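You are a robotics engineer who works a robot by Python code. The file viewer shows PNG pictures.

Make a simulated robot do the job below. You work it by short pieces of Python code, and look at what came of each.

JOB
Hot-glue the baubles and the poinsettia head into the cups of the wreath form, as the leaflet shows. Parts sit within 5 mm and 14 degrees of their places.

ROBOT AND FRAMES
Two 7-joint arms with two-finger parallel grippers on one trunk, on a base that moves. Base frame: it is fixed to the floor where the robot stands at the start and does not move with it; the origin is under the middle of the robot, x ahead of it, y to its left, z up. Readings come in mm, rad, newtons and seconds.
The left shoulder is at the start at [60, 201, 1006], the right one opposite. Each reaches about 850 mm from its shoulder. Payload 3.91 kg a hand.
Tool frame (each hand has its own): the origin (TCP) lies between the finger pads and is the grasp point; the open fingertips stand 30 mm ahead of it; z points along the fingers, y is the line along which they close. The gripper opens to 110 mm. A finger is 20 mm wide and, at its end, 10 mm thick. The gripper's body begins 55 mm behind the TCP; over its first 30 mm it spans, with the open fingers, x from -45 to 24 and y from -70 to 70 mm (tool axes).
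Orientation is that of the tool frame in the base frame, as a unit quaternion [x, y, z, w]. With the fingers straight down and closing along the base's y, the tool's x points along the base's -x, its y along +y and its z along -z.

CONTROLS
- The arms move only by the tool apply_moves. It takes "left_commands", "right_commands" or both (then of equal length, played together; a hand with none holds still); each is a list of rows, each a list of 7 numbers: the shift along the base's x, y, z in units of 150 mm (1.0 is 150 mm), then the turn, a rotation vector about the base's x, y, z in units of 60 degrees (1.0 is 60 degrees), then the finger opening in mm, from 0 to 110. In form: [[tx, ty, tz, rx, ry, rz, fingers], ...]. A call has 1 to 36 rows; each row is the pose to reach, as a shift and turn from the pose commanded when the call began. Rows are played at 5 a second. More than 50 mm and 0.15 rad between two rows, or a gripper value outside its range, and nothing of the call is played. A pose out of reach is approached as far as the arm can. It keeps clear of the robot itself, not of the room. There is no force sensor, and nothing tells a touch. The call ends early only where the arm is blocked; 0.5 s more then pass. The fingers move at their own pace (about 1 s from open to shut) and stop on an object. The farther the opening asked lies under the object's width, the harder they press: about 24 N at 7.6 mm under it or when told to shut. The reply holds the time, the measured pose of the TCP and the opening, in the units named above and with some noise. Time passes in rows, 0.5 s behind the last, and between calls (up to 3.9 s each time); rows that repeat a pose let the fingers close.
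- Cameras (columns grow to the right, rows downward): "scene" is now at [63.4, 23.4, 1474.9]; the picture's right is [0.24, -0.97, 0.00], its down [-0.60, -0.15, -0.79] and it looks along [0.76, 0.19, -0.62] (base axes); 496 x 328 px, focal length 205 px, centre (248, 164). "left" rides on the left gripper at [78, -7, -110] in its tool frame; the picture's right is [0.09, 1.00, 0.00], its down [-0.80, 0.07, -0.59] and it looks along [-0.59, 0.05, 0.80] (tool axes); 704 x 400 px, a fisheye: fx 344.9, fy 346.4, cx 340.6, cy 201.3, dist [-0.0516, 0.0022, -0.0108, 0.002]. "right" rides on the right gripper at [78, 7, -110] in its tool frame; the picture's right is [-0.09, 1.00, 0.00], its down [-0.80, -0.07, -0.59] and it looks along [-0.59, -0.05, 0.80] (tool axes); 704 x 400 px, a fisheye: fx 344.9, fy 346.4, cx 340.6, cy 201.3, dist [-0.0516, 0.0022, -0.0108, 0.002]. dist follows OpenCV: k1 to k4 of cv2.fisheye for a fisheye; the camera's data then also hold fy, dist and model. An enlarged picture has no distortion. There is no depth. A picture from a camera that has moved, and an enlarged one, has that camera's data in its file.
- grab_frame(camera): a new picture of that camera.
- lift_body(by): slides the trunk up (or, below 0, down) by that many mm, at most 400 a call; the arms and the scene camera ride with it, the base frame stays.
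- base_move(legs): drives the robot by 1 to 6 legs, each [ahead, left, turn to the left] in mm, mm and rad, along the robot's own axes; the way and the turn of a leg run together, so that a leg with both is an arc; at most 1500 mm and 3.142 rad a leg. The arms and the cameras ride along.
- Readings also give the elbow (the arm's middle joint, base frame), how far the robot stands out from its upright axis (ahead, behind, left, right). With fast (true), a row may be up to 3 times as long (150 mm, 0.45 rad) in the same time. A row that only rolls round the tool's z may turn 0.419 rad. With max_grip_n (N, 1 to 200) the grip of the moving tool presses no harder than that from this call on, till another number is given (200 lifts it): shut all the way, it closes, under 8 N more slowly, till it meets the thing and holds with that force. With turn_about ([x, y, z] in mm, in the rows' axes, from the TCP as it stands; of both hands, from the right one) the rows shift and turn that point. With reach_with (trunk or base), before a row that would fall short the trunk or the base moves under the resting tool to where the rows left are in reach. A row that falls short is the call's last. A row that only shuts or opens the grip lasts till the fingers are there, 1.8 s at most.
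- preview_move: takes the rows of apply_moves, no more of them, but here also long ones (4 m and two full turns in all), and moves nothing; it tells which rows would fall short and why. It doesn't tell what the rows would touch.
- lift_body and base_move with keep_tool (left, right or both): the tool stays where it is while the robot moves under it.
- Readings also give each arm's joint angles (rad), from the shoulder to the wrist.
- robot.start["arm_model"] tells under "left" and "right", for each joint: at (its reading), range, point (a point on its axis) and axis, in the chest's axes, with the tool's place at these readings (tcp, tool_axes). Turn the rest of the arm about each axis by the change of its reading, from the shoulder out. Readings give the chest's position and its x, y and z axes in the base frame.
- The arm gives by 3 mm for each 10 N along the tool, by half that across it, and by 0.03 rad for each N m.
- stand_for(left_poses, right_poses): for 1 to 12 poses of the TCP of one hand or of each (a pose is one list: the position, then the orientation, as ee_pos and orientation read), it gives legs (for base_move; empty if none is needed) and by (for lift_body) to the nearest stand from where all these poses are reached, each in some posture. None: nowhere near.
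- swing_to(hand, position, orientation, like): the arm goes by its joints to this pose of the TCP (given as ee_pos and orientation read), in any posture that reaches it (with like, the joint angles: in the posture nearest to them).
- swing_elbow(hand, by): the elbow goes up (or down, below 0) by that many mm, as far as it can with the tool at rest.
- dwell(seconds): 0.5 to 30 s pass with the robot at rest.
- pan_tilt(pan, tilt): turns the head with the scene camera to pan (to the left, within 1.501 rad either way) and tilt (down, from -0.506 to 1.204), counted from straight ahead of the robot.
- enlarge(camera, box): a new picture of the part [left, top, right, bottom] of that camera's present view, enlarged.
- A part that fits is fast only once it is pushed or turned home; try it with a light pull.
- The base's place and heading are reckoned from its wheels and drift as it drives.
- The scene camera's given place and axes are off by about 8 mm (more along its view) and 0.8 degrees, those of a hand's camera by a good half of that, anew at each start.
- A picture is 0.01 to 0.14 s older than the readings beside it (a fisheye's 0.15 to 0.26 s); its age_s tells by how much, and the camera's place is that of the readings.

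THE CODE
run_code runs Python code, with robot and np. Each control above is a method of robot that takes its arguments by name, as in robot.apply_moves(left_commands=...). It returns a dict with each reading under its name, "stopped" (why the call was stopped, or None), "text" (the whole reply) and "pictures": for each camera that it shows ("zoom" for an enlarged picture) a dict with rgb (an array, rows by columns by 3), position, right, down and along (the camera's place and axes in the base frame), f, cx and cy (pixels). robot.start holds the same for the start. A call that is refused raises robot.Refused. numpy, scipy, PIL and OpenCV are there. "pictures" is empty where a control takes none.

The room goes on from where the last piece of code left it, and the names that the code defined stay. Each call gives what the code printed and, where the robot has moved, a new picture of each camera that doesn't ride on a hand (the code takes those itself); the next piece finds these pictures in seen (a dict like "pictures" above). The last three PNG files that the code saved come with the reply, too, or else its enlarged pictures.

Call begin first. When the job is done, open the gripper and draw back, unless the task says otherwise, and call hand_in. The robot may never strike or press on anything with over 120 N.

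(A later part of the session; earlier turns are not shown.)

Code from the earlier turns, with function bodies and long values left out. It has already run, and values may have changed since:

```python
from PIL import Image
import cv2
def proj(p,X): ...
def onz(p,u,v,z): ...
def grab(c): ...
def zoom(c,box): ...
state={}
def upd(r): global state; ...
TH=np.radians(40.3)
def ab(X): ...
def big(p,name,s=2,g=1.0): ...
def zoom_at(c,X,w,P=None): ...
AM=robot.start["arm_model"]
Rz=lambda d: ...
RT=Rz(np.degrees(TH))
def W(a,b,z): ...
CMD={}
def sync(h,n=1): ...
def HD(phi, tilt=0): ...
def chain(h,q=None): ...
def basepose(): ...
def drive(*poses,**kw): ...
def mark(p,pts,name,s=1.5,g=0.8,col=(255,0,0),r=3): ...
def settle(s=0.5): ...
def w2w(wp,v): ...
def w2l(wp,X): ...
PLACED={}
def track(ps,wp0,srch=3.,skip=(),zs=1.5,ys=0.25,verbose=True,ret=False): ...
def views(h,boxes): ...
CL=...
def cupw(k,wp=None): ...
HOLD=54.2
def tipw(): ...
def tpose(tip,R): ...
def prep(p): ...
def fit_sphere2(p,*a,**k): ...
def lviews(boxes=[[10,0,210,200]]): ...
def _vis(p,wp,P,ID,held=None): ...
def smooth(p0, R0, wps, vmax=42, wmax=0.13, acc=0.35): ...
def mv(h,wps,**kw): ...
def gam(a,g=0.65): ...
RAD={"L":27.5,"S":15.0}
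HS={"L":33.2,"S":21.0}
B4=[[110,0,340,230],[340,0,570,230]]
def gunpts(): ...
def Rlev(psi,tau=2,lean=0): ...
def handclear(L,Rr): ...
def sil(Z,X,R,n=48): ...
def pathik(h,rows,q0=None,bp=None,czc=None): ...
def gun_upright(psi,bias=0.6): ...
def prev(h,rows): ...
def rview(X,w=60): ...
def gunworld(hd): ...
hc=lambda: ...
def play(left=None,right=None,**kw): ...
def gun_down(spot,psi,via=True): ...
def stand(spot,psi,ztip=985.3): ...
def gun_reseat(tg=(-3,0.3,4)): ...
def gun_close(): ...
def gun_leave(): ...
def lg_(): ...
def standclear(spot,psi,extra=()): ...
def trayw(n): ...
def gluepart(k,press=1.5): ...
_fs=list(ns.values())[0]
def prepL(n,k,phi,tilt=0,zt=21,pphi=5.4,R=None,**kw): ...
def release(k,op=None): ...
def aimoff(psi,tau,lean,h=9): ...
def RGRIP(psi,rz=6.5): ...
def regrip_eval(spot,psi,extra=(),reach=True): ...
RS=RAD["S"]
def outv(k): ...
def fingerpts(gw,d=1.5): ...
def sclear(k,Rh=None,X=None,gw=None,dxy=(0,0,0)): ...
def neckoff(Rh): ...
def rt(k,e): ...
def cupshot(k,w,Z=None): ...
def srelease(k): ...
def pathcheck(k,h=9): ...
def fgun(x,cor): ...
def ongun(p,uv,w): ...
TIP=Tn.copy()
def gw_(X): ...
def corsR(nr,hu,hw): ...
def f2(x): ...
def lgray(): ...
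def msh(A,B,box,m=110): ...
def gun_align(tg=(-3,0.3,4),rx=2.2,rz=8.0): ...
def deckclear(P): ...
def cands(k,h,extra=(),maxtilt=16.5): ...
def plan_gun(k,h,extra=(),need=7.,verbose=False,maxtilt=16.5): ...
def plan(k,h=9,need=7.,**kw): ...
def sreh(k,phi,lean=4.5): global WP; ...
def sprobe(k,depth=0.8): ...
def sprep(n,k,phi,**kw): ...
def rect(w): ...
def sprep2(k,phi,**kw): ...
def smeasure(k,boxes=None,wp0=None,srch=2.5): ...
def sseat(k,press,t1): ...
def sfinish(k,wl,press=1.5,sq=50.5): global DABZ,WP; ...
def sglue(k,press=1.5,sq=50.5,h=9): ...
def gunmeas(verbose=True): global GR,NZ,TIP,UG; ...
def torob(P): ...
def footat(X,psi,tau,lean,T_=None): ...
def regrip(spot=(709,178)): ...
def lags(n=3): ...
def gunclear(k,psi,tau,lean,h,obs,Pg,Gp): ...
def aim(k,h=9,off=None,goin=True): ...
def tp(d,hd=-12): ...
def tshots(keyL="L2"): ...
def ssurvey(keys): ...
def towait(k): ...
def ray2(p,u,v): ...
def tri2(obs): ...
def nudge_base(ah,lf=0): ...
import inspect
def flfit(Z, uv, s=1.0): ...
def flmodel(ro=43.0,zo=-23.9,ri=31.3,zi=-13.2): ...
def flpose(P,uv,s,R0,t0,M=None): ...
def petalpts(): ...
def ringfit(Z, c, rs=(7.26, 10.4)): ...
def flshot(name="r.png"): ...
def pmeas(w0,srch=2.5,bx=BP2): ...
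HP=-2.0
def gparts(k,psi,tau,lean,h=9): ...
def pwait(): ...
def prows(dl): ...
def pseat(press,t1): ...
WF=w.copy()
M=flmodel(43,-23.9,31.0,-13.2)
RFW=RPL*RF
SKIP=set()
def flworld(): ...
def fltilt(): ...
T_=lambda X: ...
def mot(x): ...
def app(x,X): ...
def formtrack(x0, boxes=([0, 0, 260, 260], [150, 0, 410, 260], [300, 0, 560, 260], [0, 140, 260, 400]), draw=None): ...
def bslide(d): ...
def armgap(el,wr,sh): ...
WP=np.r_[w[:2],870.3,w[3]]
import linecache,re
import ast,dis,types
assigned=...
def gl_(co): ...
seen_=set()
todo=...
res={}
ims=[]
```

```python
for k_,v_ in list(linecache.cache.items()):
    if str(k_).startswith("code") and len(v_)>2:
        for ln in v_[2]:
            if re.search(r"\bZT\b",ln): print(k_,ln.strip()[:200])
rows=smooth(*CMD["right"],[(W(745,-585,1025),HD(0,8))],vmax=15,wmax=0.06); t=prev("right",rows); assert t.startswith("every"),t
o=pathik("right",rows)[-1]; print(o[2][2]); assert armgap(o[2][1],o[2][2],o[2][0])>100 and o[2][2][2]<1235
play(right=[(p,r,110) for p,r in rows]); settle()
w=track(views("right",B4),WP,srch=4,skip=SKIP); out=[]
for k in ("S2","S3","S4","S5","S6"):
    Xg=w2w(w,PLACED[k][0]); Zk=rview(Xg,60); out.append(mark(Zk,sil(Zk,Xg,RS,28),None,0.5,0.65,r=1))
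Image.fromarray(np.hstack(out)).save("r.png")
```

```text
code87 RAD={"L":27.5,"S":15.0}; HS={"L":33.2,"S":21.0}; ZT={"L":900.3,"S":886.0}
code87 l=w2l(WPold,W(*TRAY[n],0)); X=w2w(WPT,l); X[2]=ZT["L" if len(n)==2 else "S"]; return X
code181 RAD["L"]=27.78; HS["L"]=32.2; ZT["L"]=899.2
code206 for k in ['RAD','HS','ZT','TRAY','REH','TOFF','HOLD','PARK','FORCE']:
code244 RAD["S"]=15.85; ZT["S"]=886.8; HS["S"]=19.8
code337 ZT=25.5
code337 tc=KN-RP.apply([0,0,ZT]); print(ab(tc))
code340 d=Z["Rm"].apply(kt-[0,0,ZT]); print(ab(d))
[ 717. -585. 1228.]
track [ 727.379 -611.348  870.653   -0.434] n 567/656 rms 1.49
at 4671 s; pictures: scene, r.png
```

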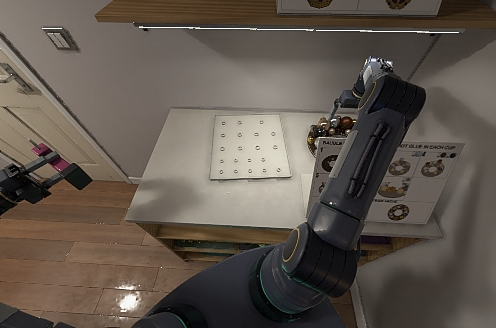

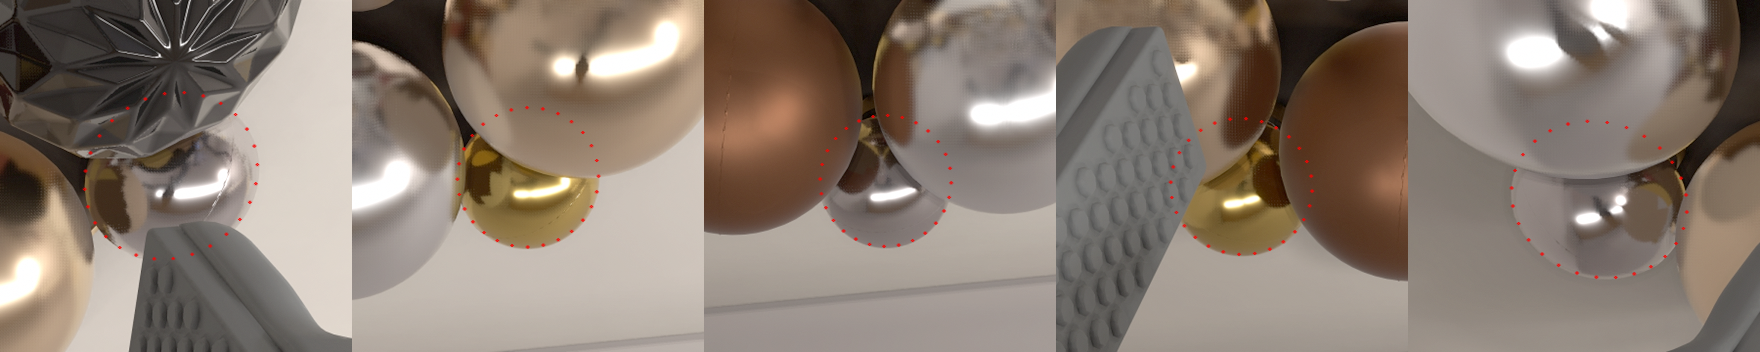

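```python
ZT={"L":899.2,"S":886.8}
rows=smooth(*CMD["right"],[(W(700,-500,1025),HD(10,0)),(W(690,-300,1030),HD(15,0)),(W(570,-200,1080),HD(20,0))],vmax=25,wmax=0.08); t=prev("right",rows[::2]); assert t.startswith("every"),t
oo=pathik("right",rows); print(min(armgap(o[2][1],o[2][2],o[2][0]) for o in oo),max(o[2][2][2] for o in oo if o[2][2][0]>620))
play(right=[(p,r,70) for p,r in rows]); print([v.round() for v in chain("right")])
gunmeas(); print(hc()); Ru=gun_upright(0,1.0); tcpG=W(436.3,-140,985.3)-Ru.apply(TIP); print(ab(tcpG),state["left_joint angles"])
for B in [(-190,-221),(-170,-300),(-130,-370),(-190,-370)]:
    sh=np.array([B[0]-11,B[1]+221,0]); st_=(CMD["left"][0]+W(*sh),CMD["left"][1])
    rows=smooth(*st_,[(W(380,-60,1110),Rlev(-15)),(np.r_[tcpG[:2],1060],Rlev(0)),(np.r_[tcpG[:2],1012],Ru),(tcpG,Ru),(tcpG-W(70,0,0),Ru)],vmax=40,wmax=0.1,acc=1)
    oo=pathik("left",rows,bp=np.array([B[0],B[1],30.6])); print(B,"err %.1f"%max(np.linalg.norm(o[1]) for o in oo),"lim %.2f"%min(o[3] for o in oo),np.round(oo[-3][0],2),np.round(oo[-3][2][1]),np.round(oo[-3][2][2]))
Image.new("RGB",(8,8)).save("r.png")
```

```text
151.86024702350113 1263.0
[array([ 164., -366., 1139.]), array([ 347., -375., 1423.]), array([ 566., -201., 1286.]), array([ 567., -201., 1081.])]
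 gun tip [  81.719 -108.362   -0.513] rot [2.2 4.8 7.1] res 0.74 w 55.9
[ 2.089 -1.634  9.852]
[ 424.479 -266.478  937.505] [0.553, 0.867, -0.044, 1.204, -1.901, -1.522, -0.667]
(-190, -221) err 0.0 lim 0.01 [-1.22  1.69 -0.5   1.15  0.75 -0.7  -2.98] [  16. -226. 1209.] [ 222. -258.  977.]
(-170, -300) err 0.0 lim 0.01 [-0.98  1.53 -0.3   1.39  0.41 -0.92 -2.97] [  72. -225. 1249.] [ 222. -258.  977.]
(-130, -370) err 0.0 lim 0.06 [-0.83  1.42 -0.26  1.64  0.2  -1.09 -2.92] [ 122. -236. 1272.] [ 222. -258.  977.]
(-190, -370) err 0.0 lim 0.13 [-0.85  1.5  -0.35  1.39  0.22 -0.9  -2.86] [  67. -252. 1248.] [ 222. -258.  977.]
at 4676 s; pictures: scene, r.png
```

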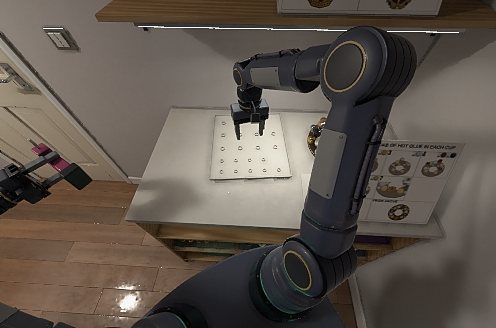

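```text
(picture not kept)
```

```python
print(np.round(AM["left"]["range"],2).tolist()); bp=basepose()
for B,cz_ in [((-190,-370,30.6),1040),((-170,-330,30.6),1040),((-190,-370,15),1040),((-206,-387,0),1035),((-206,-387,0),1138)]:
    Rb=Rz(B[2]-bp[2]); st_=(W(B[0],B[1],0)+Rb.apply(CMD["left"][0]-W(bp[0],bp[1],0))+[0,0,cz_-1138.6],Rb*CMD["left"][1])
    rows=smooth(*st_,[(W(380,-120,1070),Rlev(-10)),(np.r_[tcpG[:2],1050],Rlev(0)),(np.r_[tcpG[:2],1012],Ru),(tcpG,Ru),(tcpG-W(70,0,0),Ru)],vmax=40,wmax=0.1,acc=1)
    oo=pathik("left",rows,bp=np.array(B),czc=cz_); print(B,cz_,ab(st_[0]).round(),"err %.1f"%max(np.linalg.norm(o[1]) for o in oo),"lim %.2f"%min(o[3] for o in oo[3:]),np.round(oo[-3][0],2),np.round(oo[-3][2][1]),np.round(oo[-3][2][2]))
print({k:v for k,v in robot.start.items() if k not in("pictures","arm_model","text")})
print([ (k,v) for k,v in state.items() if "stand" in k or "out" in k])
Image.new("RGB",(8,8)).save("r.png")
```

```text
[[-2.25, 2.25], [-1.47, 2.06], [-2.57, 2.57], [0.03, 2.65], [-2.86, 2.86], [-2.01, 2.01], [-3.0, 3.0]]
(-190, -370, 30.6) 1040 [160. 198. 997.] err 0.0 lim 0.22 [-0.99  1.3  -0.48  1.5   0.21 -0.75 -2.77] [  27. -268. 1219.] [ 222. -258.  976.]
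(-170, -330, 30.6) 1040 [180. 238. 997.] err 0.0 lim 0.07 [-1.04  1.28 -0.4   1.54  0.34 -0.78 -2.9 ] [  36. -241. 1228.] [ 222. -258.  978.]
(-190, -370, 15) 1040 [300.  83. 997.] err 0.0 lim 0.06 [-0.74  1.12 -0.42  1.73  0.24 -0.91 -2.91] [  69. -240. 1248.] [ 222. -258.  977.]
(-206, -387, 0) 1035 [385. -77. 992.] err 0.0 lim 0.01 [-0.45  0.95 -0.42  1.89  0.18 -1.02 -2.94] [ 100. -232. 1262.] [ 222. -258.  976.]
(-206, -387, 0) 1138 [ 385.  -77. 1095.] err 0.0 lim 0.02 [-0.27  1.21 -0.29  1.78  0.14 -1.21 -2.97] [ 158. -225. 1279.] [ 222. -258.  976.]
{'stopped': None, 'time_s': 0.0, 'left_ee_pos': [342.3, 463.6, 1102.6], 'left_orientation': [0.001, 1.0, 0.0, 0.0], 'left_grip_width': 109.8, 'left_joint angles': [0.506, 0.017, 0.038, 1.438, -0.312, 1.525, -0.48], 'left_elbow': [66.7, 319.8, 1322.1], 'right_ee_pos': [358.7, -114.8, 1123.7], 'right_orientation': [0.0, 1.0, 0.0, -0.001], 'right_grip_width': 110.2, 'right_joint angles': [-0.41, 0.143, 0.182, 1.621, -0.314, 1.58, 0.623], 'right_elbow': [103.0, -299.2, 1322.7], 'trunk travel left (down, up)': [-450.0, 140.0], 'robot x, y, heading': [1.3, -2.9, 0.002], 'stands out': [411.0, 287.0, 534.0, 373.0], 'chest position': [0.5, 0.4, 1004.7], 'chest axes': [[1.0, 0.0, -0.0011], [0.0, 1.0, -0.0006], [0.0011, 0.0006, 1.0]], 'head pan, tilt': [0.241, 0.665]}
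[("right joints allow a turn about the tool's z of", [3.665, -3.665]), ('stands out', [634.0, 287.0, 554.0, 365.0])]
at 4676 s; pictures: r.png
```

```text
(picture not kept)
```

```python
h_=np.radians(basepose()[2]); nudge_base(-200*np.cos(h_),200*np.sin(h_)); bp=basepose()
X=W(bp[0],bp[1],0)+Rz(np.degrees(TH)+bp[2]).apply([300,-380,1180]); print(ab(X))
rows=smooth(*CMD["right"],[(np.r_[CMD["right"][0][:2],1180]-W(40,0,0),None),(X,HD(10,0))],vmax=30,wmax=0.08); t=prev("right",rows[::2]); assert t.startswith("every"),t
play(right=[(p,r,110) for p,r in rows]); print([v.round() for v in chain("right")],[v.round() for v in chain("left")],state["stands out"]); gunmeas(); print(hc())
p=grab("scene"); big(p,"s.png",1.6,0.8)
```

```text
stopped None
base [-191.347 -224.525   30.499] lags [[1.0, 0.3, 1.0], [-1.6, 0.5, -0.3]] [[-0.9, 3.5, -1.1], [-1.7, 4.9, -1.4]] turn -0.11459155902616475
[ 260.004 -399.687 1180.   ]
[array([ -38., -368., 1137.]), array([ -33., -492., 1452.]), array([ 259., -402., 1385.]), array([ 258., -401., 1180.])] [array([-243.,  -22., 1137.]), array([-157.,  265., 1295.]), array([ -10.,  460., 1101.]), array([ 159.,  344., 1095.])] [634.0, 287.0, 554.0, 450.0]
 gun tip [  81.774 -108.346   -0.569] rot [2.2 4.8 7.1] res 0.74 w 55.9
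[ 2.1   -1.66   9.891]
at 4686 s; pictures: scene, s.png
```

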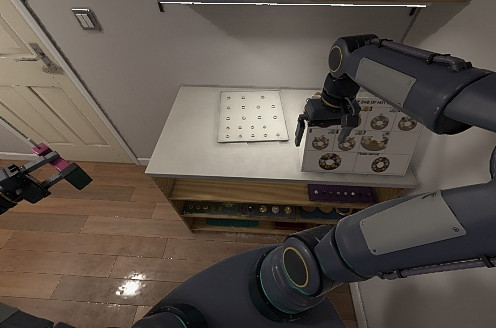

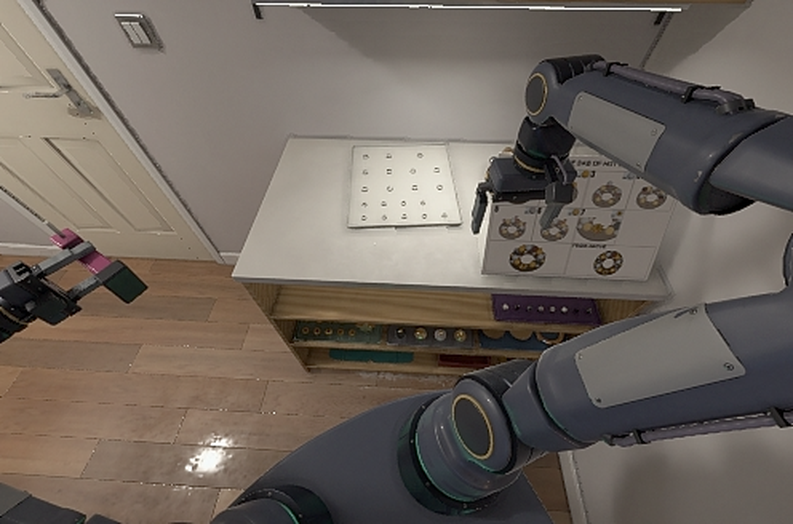

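```python
mv("left",[(CMD["left"][0]+[0,0,70],None)],vmax=20,acc=0.2)
bslide(146)
r=upd(robot.lift_body(by=-100)); print(r.get("stopped"),state["chest position"]); settle(); sync("left",3); sync("right",3); bp=basepose()
gunmeas(); print(hc(),ab(CMD["left"][0]),[v.round() for v in chain("right")])
Ru=gun_upright(0,1.0); tcpG=W(436.3,-140,985.3)-Ru.apply(TIP)
rowsG=smooth(*CMD["left"],[(W(330,60,1080),Rlev(-20)),(W(400,-130,1070),Rlev(-8)),(np.r_[tcpG[:2],1050],Rlev(0))],vmax=28,wmax=0.05,acc=0.2); rowsG+=smooth(*rowsG[-1],[(np.r_[tcpG[:2],1000],Ru)],vmax=15,wmax=0.05,acc=0.2)
print(len(rowsG),prev("left",rowsG[::2]+[rowsG[-1],(tcpG-[0,0,3],Ru),(tcpG-W(80,0,0),Ru)]))
Pg=gunpts(); A_=[(r_[1].apply(Pg)+r_[0])@RT.as_matrix() for r_ in rowsG+[(tcpG,Ru)]]
print("min z",[round(a_[:,2].min()) for a_ in A_[::3]],"min b",min(a_[:,1].min() for a_ in A_).round(),"deck",min(deckclear(r_[1].apply(Pg)+r_[0]) for r_ in rowsG+[(tcpG,Ru)]),"hands",handclear(rowsG+[(tcpG,Ru)],[tuple(CMD["right"])]))
print(standclear(ab(tcpG)[:2],0))
p=grab("scene"); mark(p,[W(438,-135,860),W(490,-42,860),W(490,-380,860),W(309,237,860)],"s.png",2,0.8)
```

```text
stopped None
base [-188.464 -374.327   30.843] lags [[-0.4, -0.6, -1.4], [-1.2, -0.4, 0.1]] [[0.7, 0.1, -0.4], [-4.5, 0.4, -1.0]] turn 0.34377467707849424
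took 6.399999999999636 [ 262.845 -546.168 1180.   ]
None [84.2, -409.0, 1038.0]
 gun tip [  81.758 -108.326   -0.272] rot [2.1 4.8 7.1] res 0.77 w 55.9
[ 2.092 -1.604  9.871] [ 158.062  198.452 1066.6  ] [array([ -38., -515., 1038.]), array([ -33., -639., 1352.]), array([ 258., -548., 1286.]), array([ 258., -548., 1081.])]
55 every row is in reach
min z [962, 965, 970, 975, 971, 967, 960, 950, 945, 948, 955, 944, 934, 927, 922, 919, 918, 919, 918] min b -356.0 deck 99 hands 143.63760043724656
(np.float64(253.4), array([ 404., -307.,  856.]), array([ 454., -210.,  866.]))
at 4697 s; pictures: scene, s.png
```

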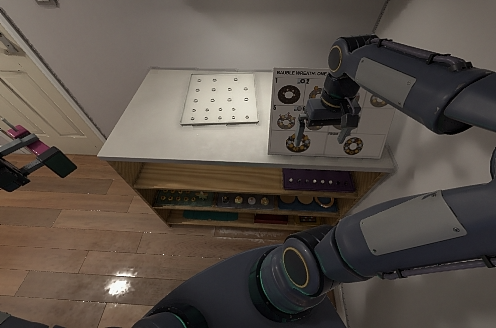

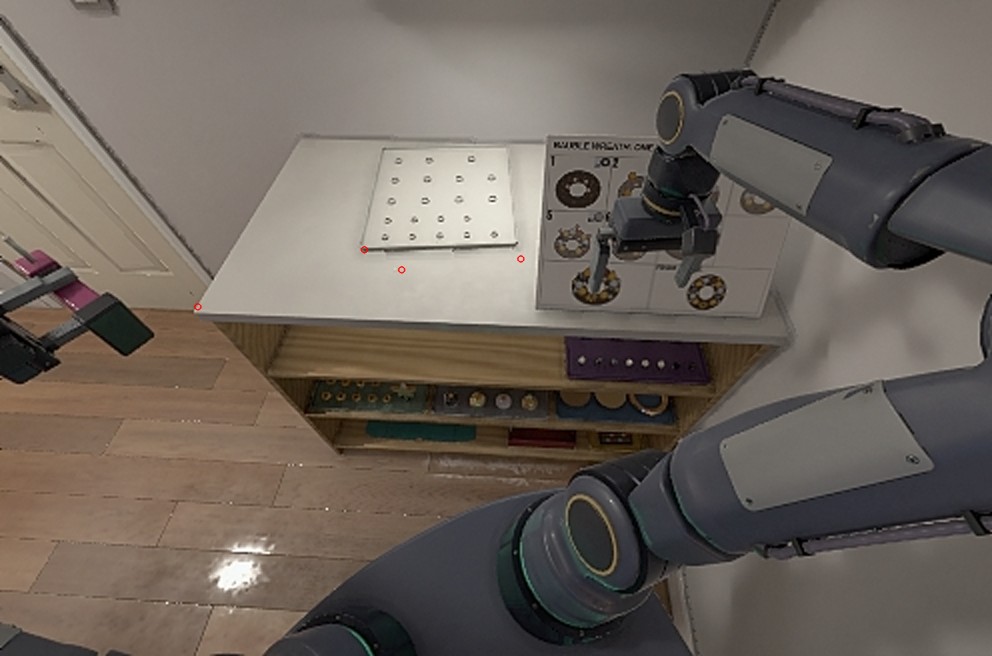

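```python
Zd=zoom_at("scene",W(438,-135,860),90); mark(Zd,[W(438,-135,860)],"d.png",1.5,0.9,r=6)
play(left=[(p_,r_,HOLD) for p_,r_ in rowsG]); settle(); gunmeas(); print(hc(),state["left_joint angles"],lags(1),[v.round() for v in chain("left")])
p=grab("scene"); big(p,"s.png",2,0.8); Pl=lviews([None])[0]; mark(Pl,[W(438,-135,860),W(490,-42,860)],"l.png",1.4,0.75)
```

```text
gun tip [  82.499 -107.668    3.378] rot [2.  1.9 7.6] res 0.81 w 56.2
[ 1.635 -1.553  9.69 ] [-1.11, 1.223, -0.641, 1.513, 0.173, -0.62, -2.632] [[ 1.3  1.7 -1.7]
 [-0.2 -1.2  0. ]] [array([-241., -171., 1038.]), array([  -4., -295., 1243.]), array([ 223., -261., 1031.]), array([ 425., -268., 1001.])]
at 4711 s; pictures: scene, d.png, s.png, l.png
```

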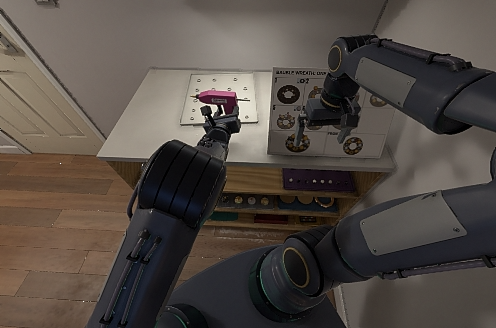

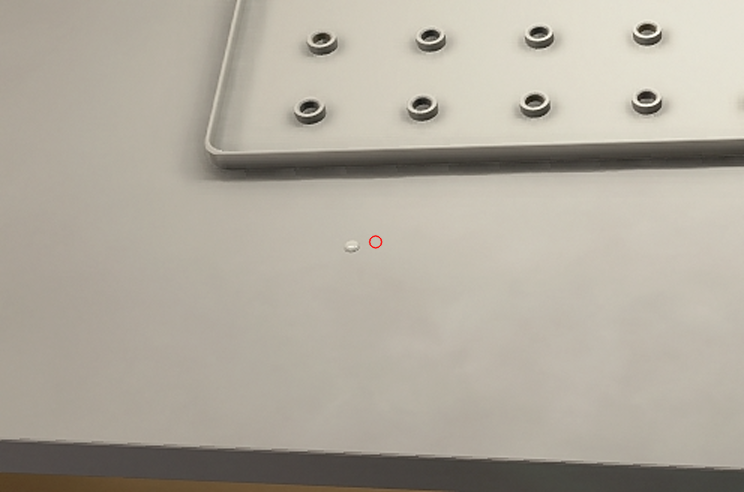

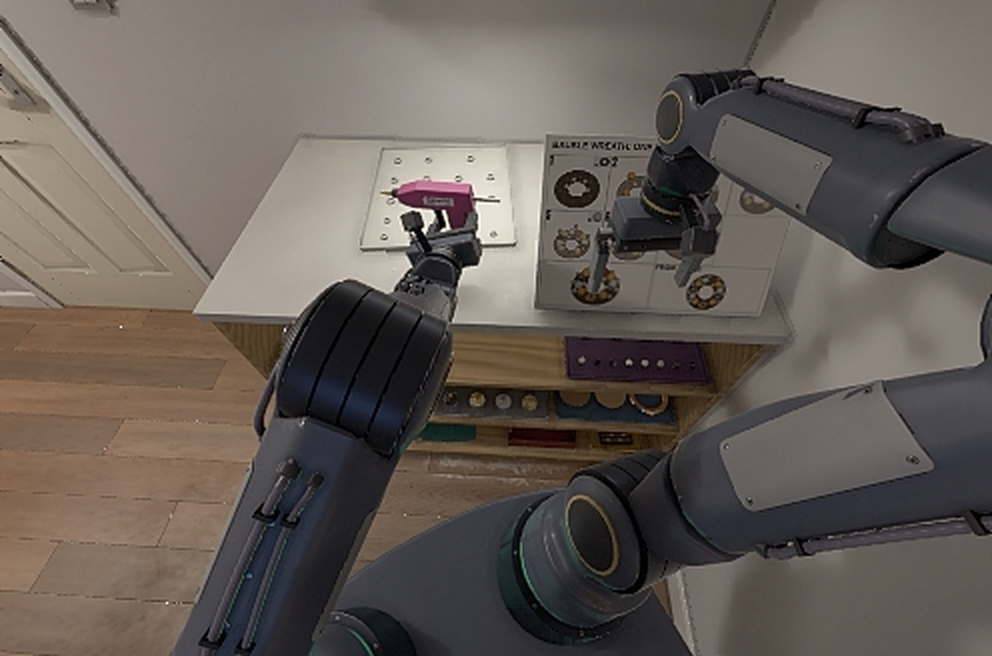

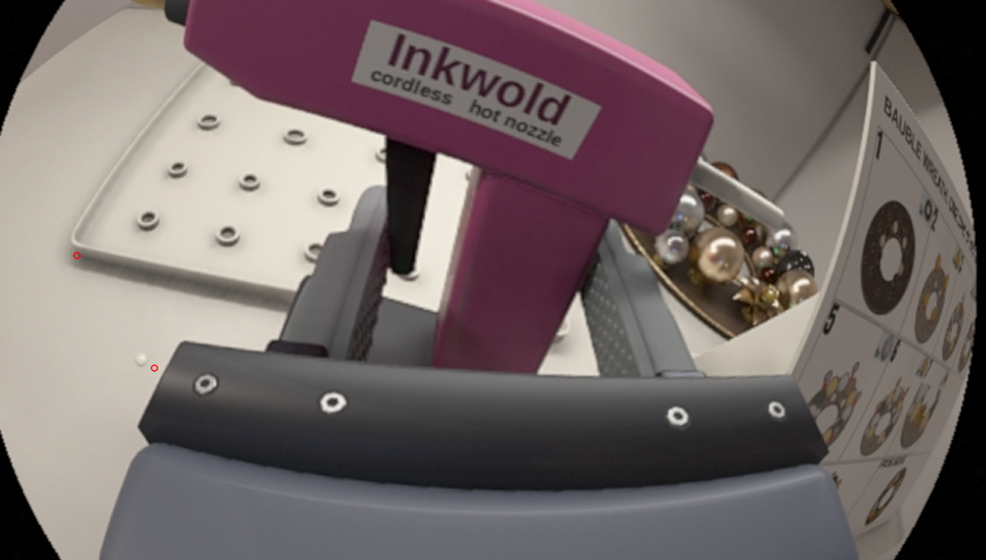

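```python
Ru=gun_upright(0,1.0); spot=ab(W(438,-132,985.3)-Ru.apply(TIP))[:2]; print(spot)
mv("left",[(W(*spot,985),Ru)],vmax=6,wmax=0.03,acc=0.25); settle(); gunmeas()
p=stand(spot,0); print(state["left_grip_width"])
big(grab("left"),"l.png",1.4,0.75); Zd=zoom_at("scene",W(430,-240,940),110); big(Zd,"s.png",1.6,0.8)
```

```text
[ 426.428 -258.425]
 gun tip [  82.62  -107.665    2.928] rot [2.2 2.  7.6] res 0.77 w 56.2
 gun tip [  82.45  -107.666    3.651] rot [1.9 1.9 7.5] res 0.81 w 56.2
 gun tip [  82.402 -107.723    3.434] rot [2.1 1.7 7.5] res 0.80 w 56.2
 lag [1.2 0.1 0. ] [ 1.632 -1.532  9.666]
 gun tip [  82.627 -106.927    1.749] rot [2.  2.9 7.4] res 0.80 w 70.4
[ 2.187 -0.569  9.279] up [ 0.06  -0.008  0.998] tip [ 436.94  -132.615  984.871]
70.4
at 4721 s; pictures: scene, l.png, s.png
```

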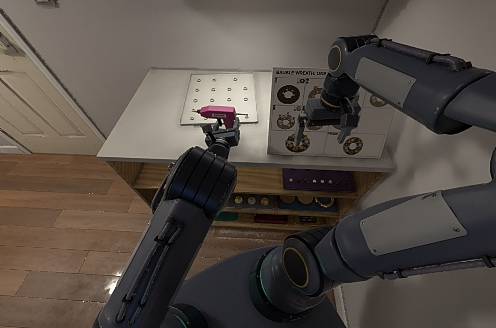

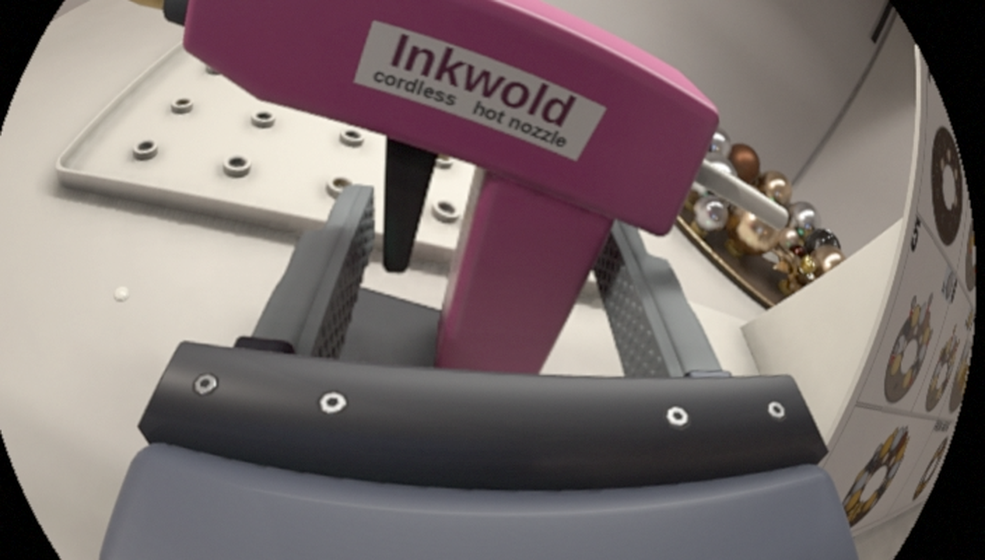

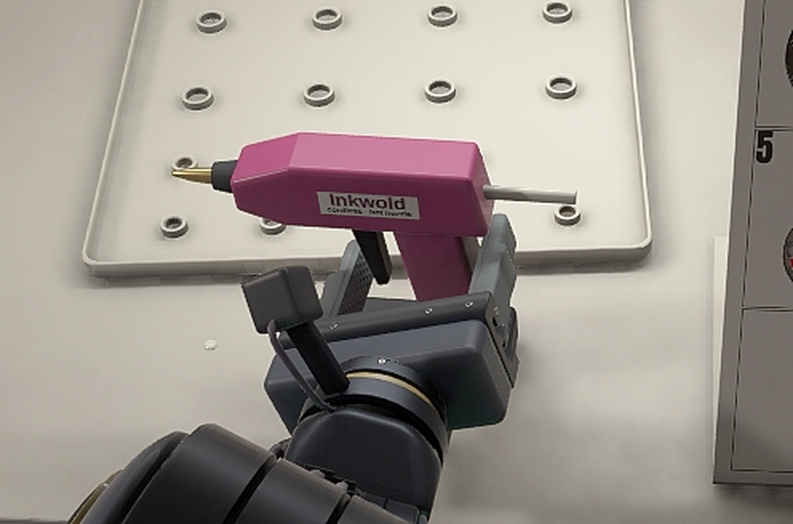

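```python
c=CMD["left"]; back=c[1].apply([0,0,-1.])
rows=smooth(*c,[(c[0]+back*78,None)],vmax=8); t=prev("left",rows[::3]); assert t.startswith("every"),t
play(left=rows); settle(); Pl=grab("left"); big(Pl,"l.png",1.2,0.75)
c=CMD["left"]; rows=smooth(*c,[(c[0]+W(-25,10,60),None),(W(290,-170,1100),None),(W(200,60,1130),Rlev(-5))],vmax=25,wmax=0.06); t=prev("left",rows[::2]); print(t); assert t.startswith("every")
play(left=[(p_,r_,100) for p_,r_ in rows]); settle()
p=grab("scene"); big(p,"s.png",2,0.8); Zd=zoom_at("scene",W(520,-240,900),170); big(Zd,"z.png",2,0.8)
```

```text
every row is in reach
at 4732 s; pictures: scene, l.png, s.png, z.png
```

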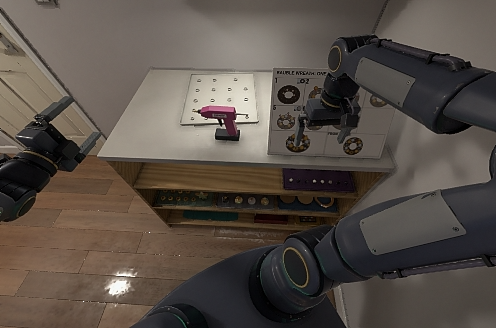

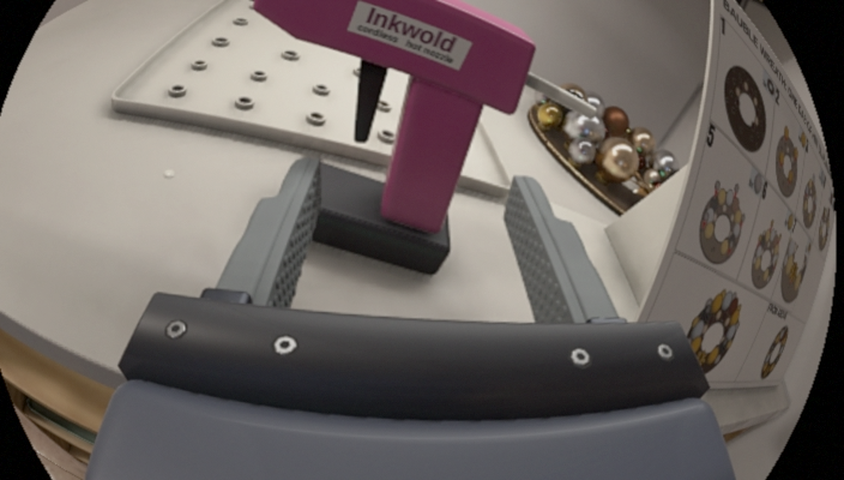

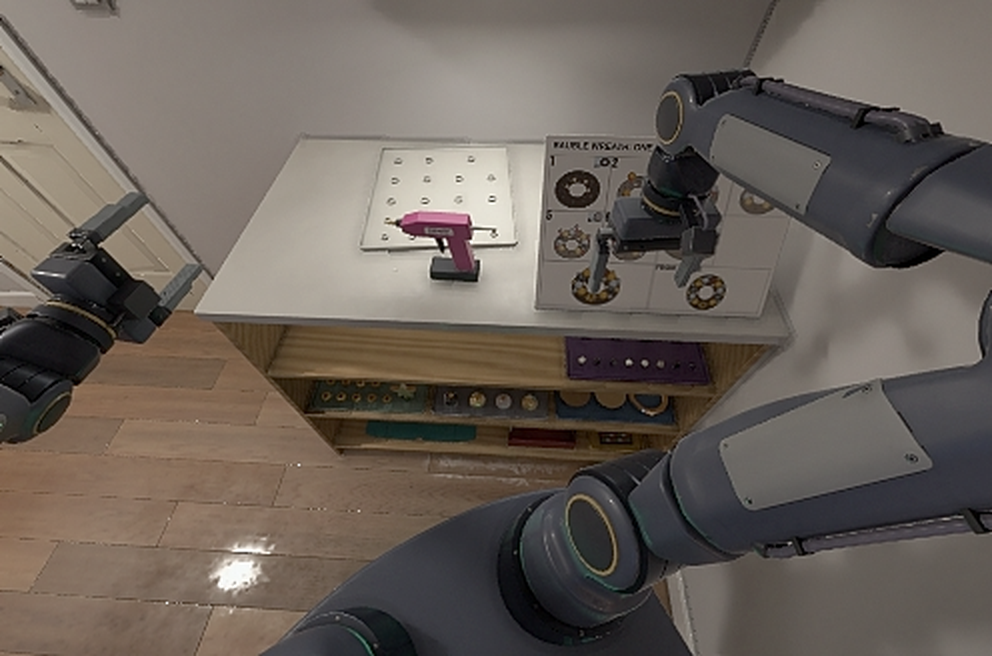

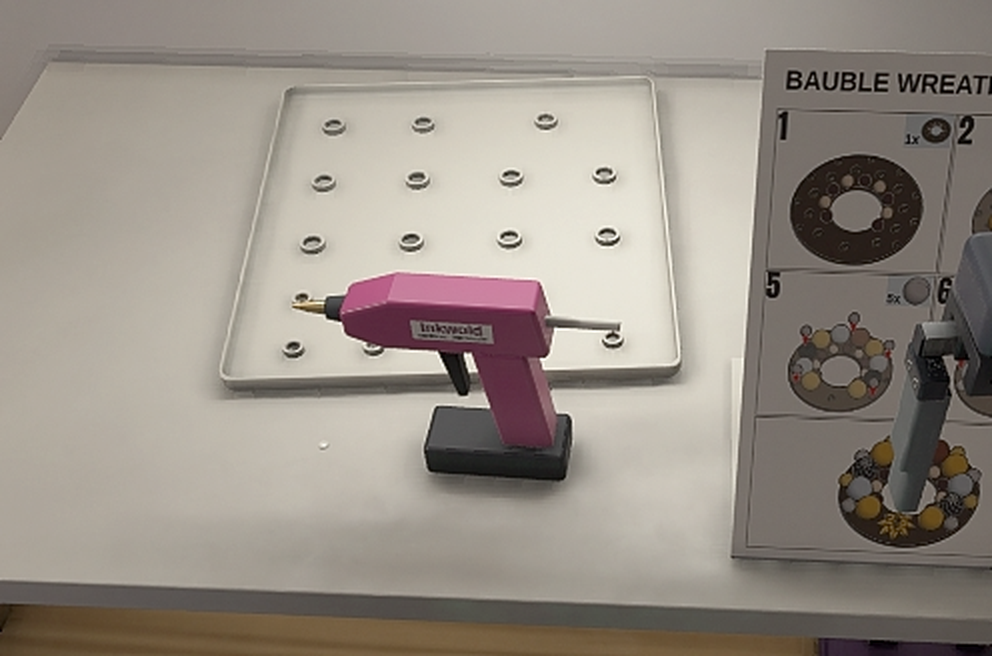

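```python
rows=smooth(*CMD["right"],[(W(170,-640,1090),None)],vmax=20); t=prev("right",rows); oo=pathik("right",rows); print(t[:80],np.round(oo[-1][2][1]))
if t.startswith("every") and oo[-1][2][1][1]>-740: play(right=rows)
print([v.round() for v in chain("right")])
p=grab("scene"); p0=robot.start["pictures"]["scene"]
tray=[W(490,-42,868),W(530,-378,868)]
def pw(P,uv,s,z): return ab(onz(P,(uv[0]+.5)/s-.5,(uv[1]+.5)/s-.5,z))[:2].round()
print("start: tray fl",pw(p0,(394,466),2,870),"bl",pw(p0,(338,333),2,870),"br",pw(p0,(466,304),2,870),"gun foot",pw(p0,(503,468),2,860),pw(p0,(551,447),2,860),"table bl",pw(p0,(222,361),2,860),"wall",pw(p0,(622,256),2,860))
print("now:   tray fl",pw(p,(361,246),2,870),"bl",pw(p,(382,149),2,870),"br",pw(p,(508,147),2,870),"gun foot",pw(p,(431,279),2,860),pw(p,(478,282),2,860),"table bl",pw(p,(301,139),2,860))
Zl=zoom("scene",[322,122,384,164]); a=cv2.resize(gam(Zl["rgb"],0.6),None,fx=1.9,fy=1.9,interpolation=cv2.INTER_CUBIC); Image.fromarray(a).save("z.png")
# top view of the wreath from the survey pictures, flower at the bottom like the leaflet
T0_=np.zeros((760,760,3),np.float32); Wt=np.zeros((760,760,1),np.float32); aa,bb=np.meshgrid(np.linspace(190,-190,760),np.linspace(190,-190,760),indexing="ij")
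for P,(lo,hi) in zip(ims[:2],((-200,-45),(-45,200))):
    X=(np.stack([aa+WP[0],bb+WP[1],np.full_like(aa,902)],-1).reshape(-1,3))@RT.as_matrix().T; uv=proj(P,X).reshape(760,760,2).astype(np.float32)
    m=((aa>=lo)&(aa<hi))[...,None]; T0_+=m*cv2.remap(P["rgb"],uv[...,0],uv[...,1],cv2.INTER_CUBIC)
Image.fromarray(gam(T0_.clip(0,255).astype(np.uint8),0.8)).save("t.png")
```

```text
every row is in reach [-139. -669. 1321.]
[array([ -39., -516., 1038.]), array([-141., -665., 1323.]), array([ 169., -642., 1294.]), array([ 168., -642., 1089.])]
start: tray fl [496. -35.] bl [903.  -4.] br [ 886. -321.] gun foot [ 421. -202.] [ 423. -297.] table bl [923. 243.] wall [ 937. -866.]
now:   tray fl [490. -39.] bl [858.   6.] br [ 895. -328.] gun foot [ 417. -202.] [ 416. -298.] table bl [905. 249.]
at 4735 s; pictures: scene, z.png, t.png
```

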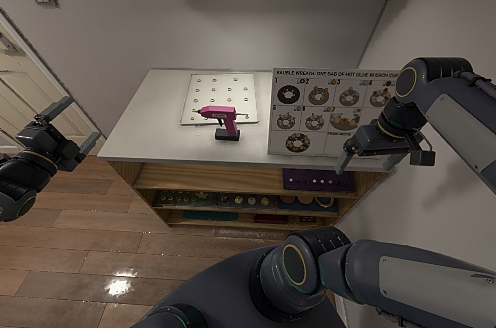

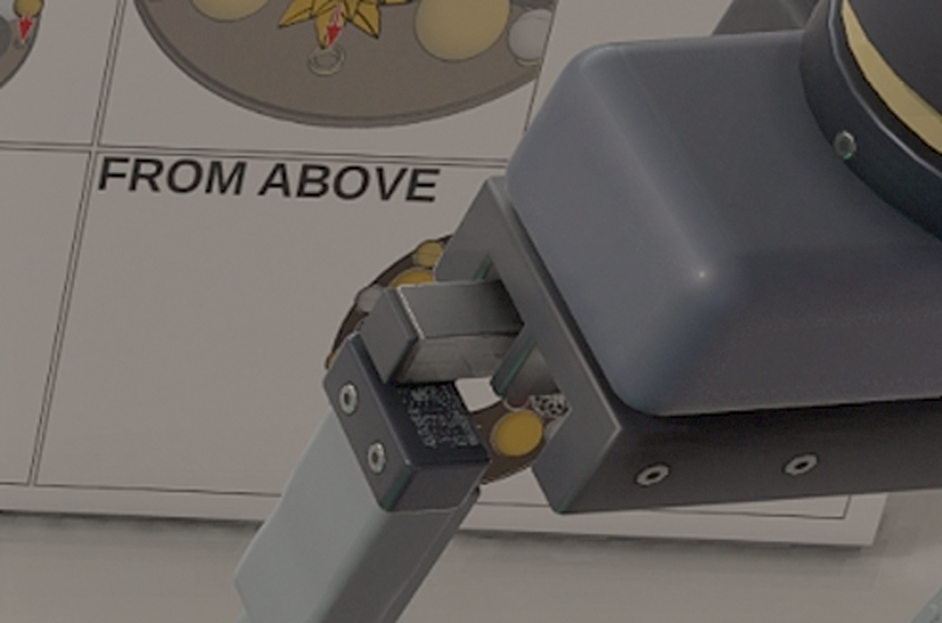

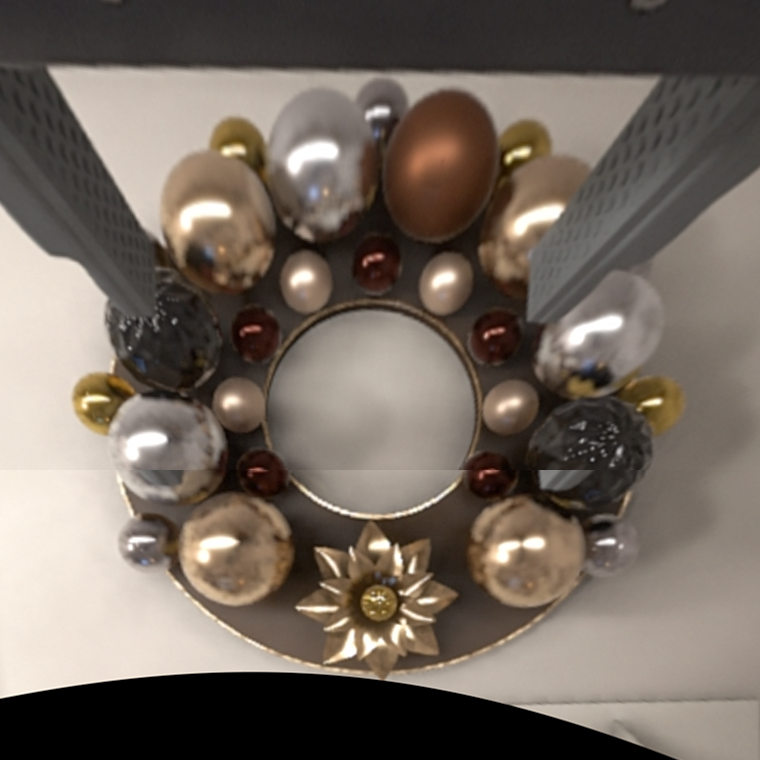

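```python
rows=smooth(*CMD["right"],[(W(110,-660,1040),None)],vmax=20); t=prev("right",rows); oo=pathik("right",rows); print(t[:80],np.round(oo[-1][2][1]))
if t.startswith("every") and oo[-1][2][1][1]>-740: play(right=rows)
print([v.round() for v in chain("right")])
Zl=zoom("scene",[335,128,371,162]); a=cv2.resize(gam(Zl["rgb"],0.6),None,fx=2,fy=2,interpolation=cv2.INTER_CUBIC); Image.fromarray(a).save("z.png")
Zt=zoom("scene",[170,65,270,135]); cups=None
cor=[onz(p,(u_+.5)/2-.5,(v_+.5)/2-.5,870) for u_,v_ in [(361,246),(382,149),(508,147),(516,242)]]; print([ab(c_).round() for c_ in cor])
pts_=[a_+(b_-a_)*s_ for a_,b_ in zip(cor,cor[1:]+cor[:1]) for s_ in np.linspace(0,1,8,endpoint=False)]
a=mark(p0,pts_,None,6,0.7,r=3); Image.fromarray(a[820:1480,920:1800]).save("t.png")
```

```text
every row is in reach [-198. -665. 1294.]
[array([ -39., -516., 1037.]), array([-200., -662., 1297.]), array([ 108., -661., 1244.]), array([ 108., -661., 1039.])]
[array([490., -39., 870.]), array([858.,   6., 870.]), array([ 895., -328.,  870.]), array([ 529., -369.,  870.])]
at 4736 s; pictures: scene, z.png, t.png
```

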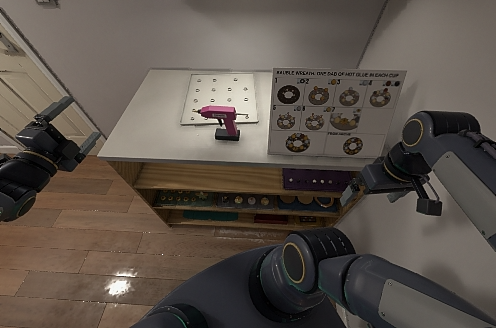

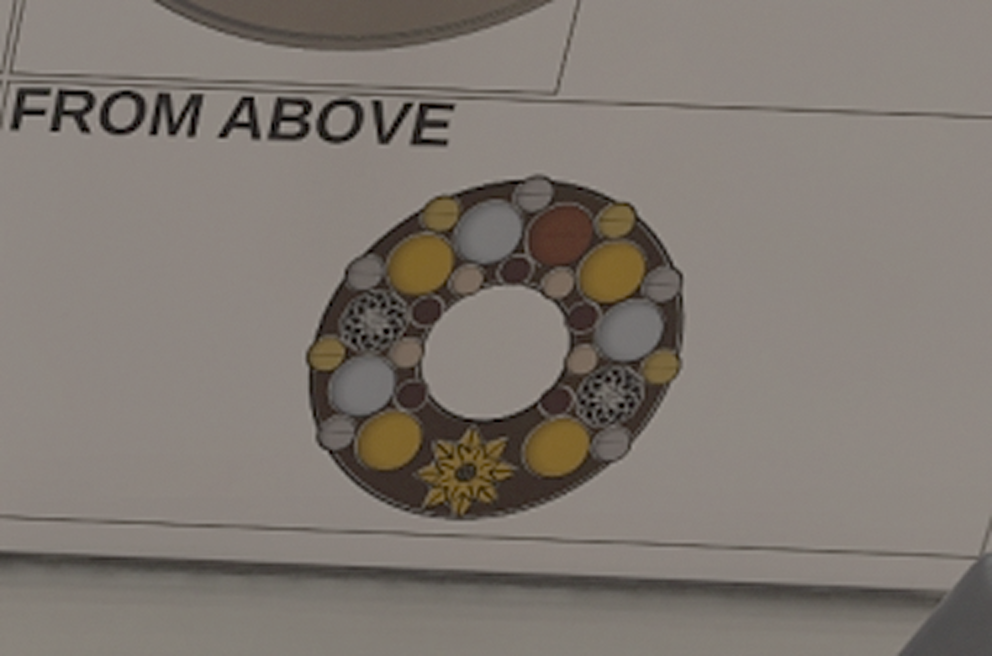

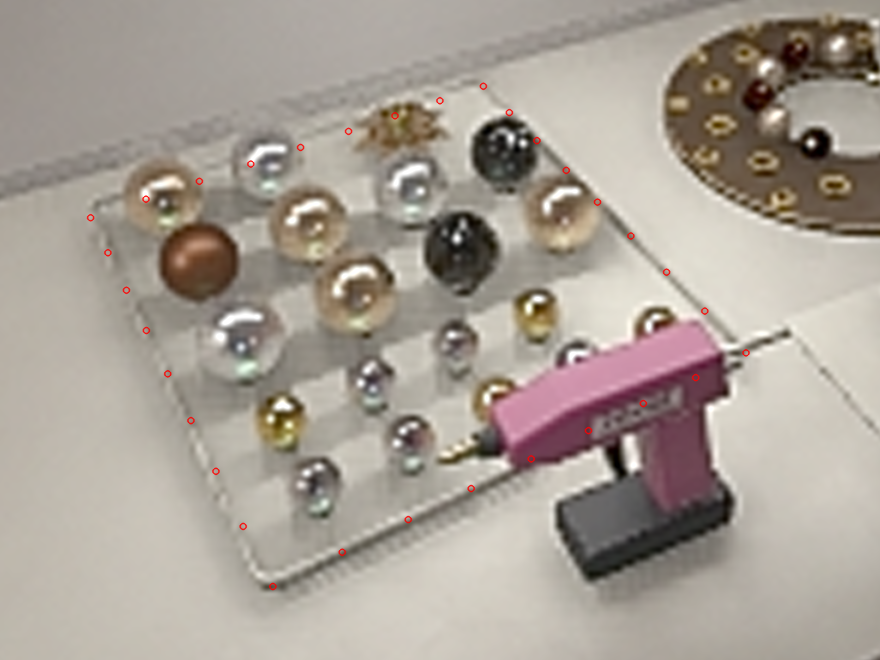

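Request:
hand_in()

```text
Handed in.
```

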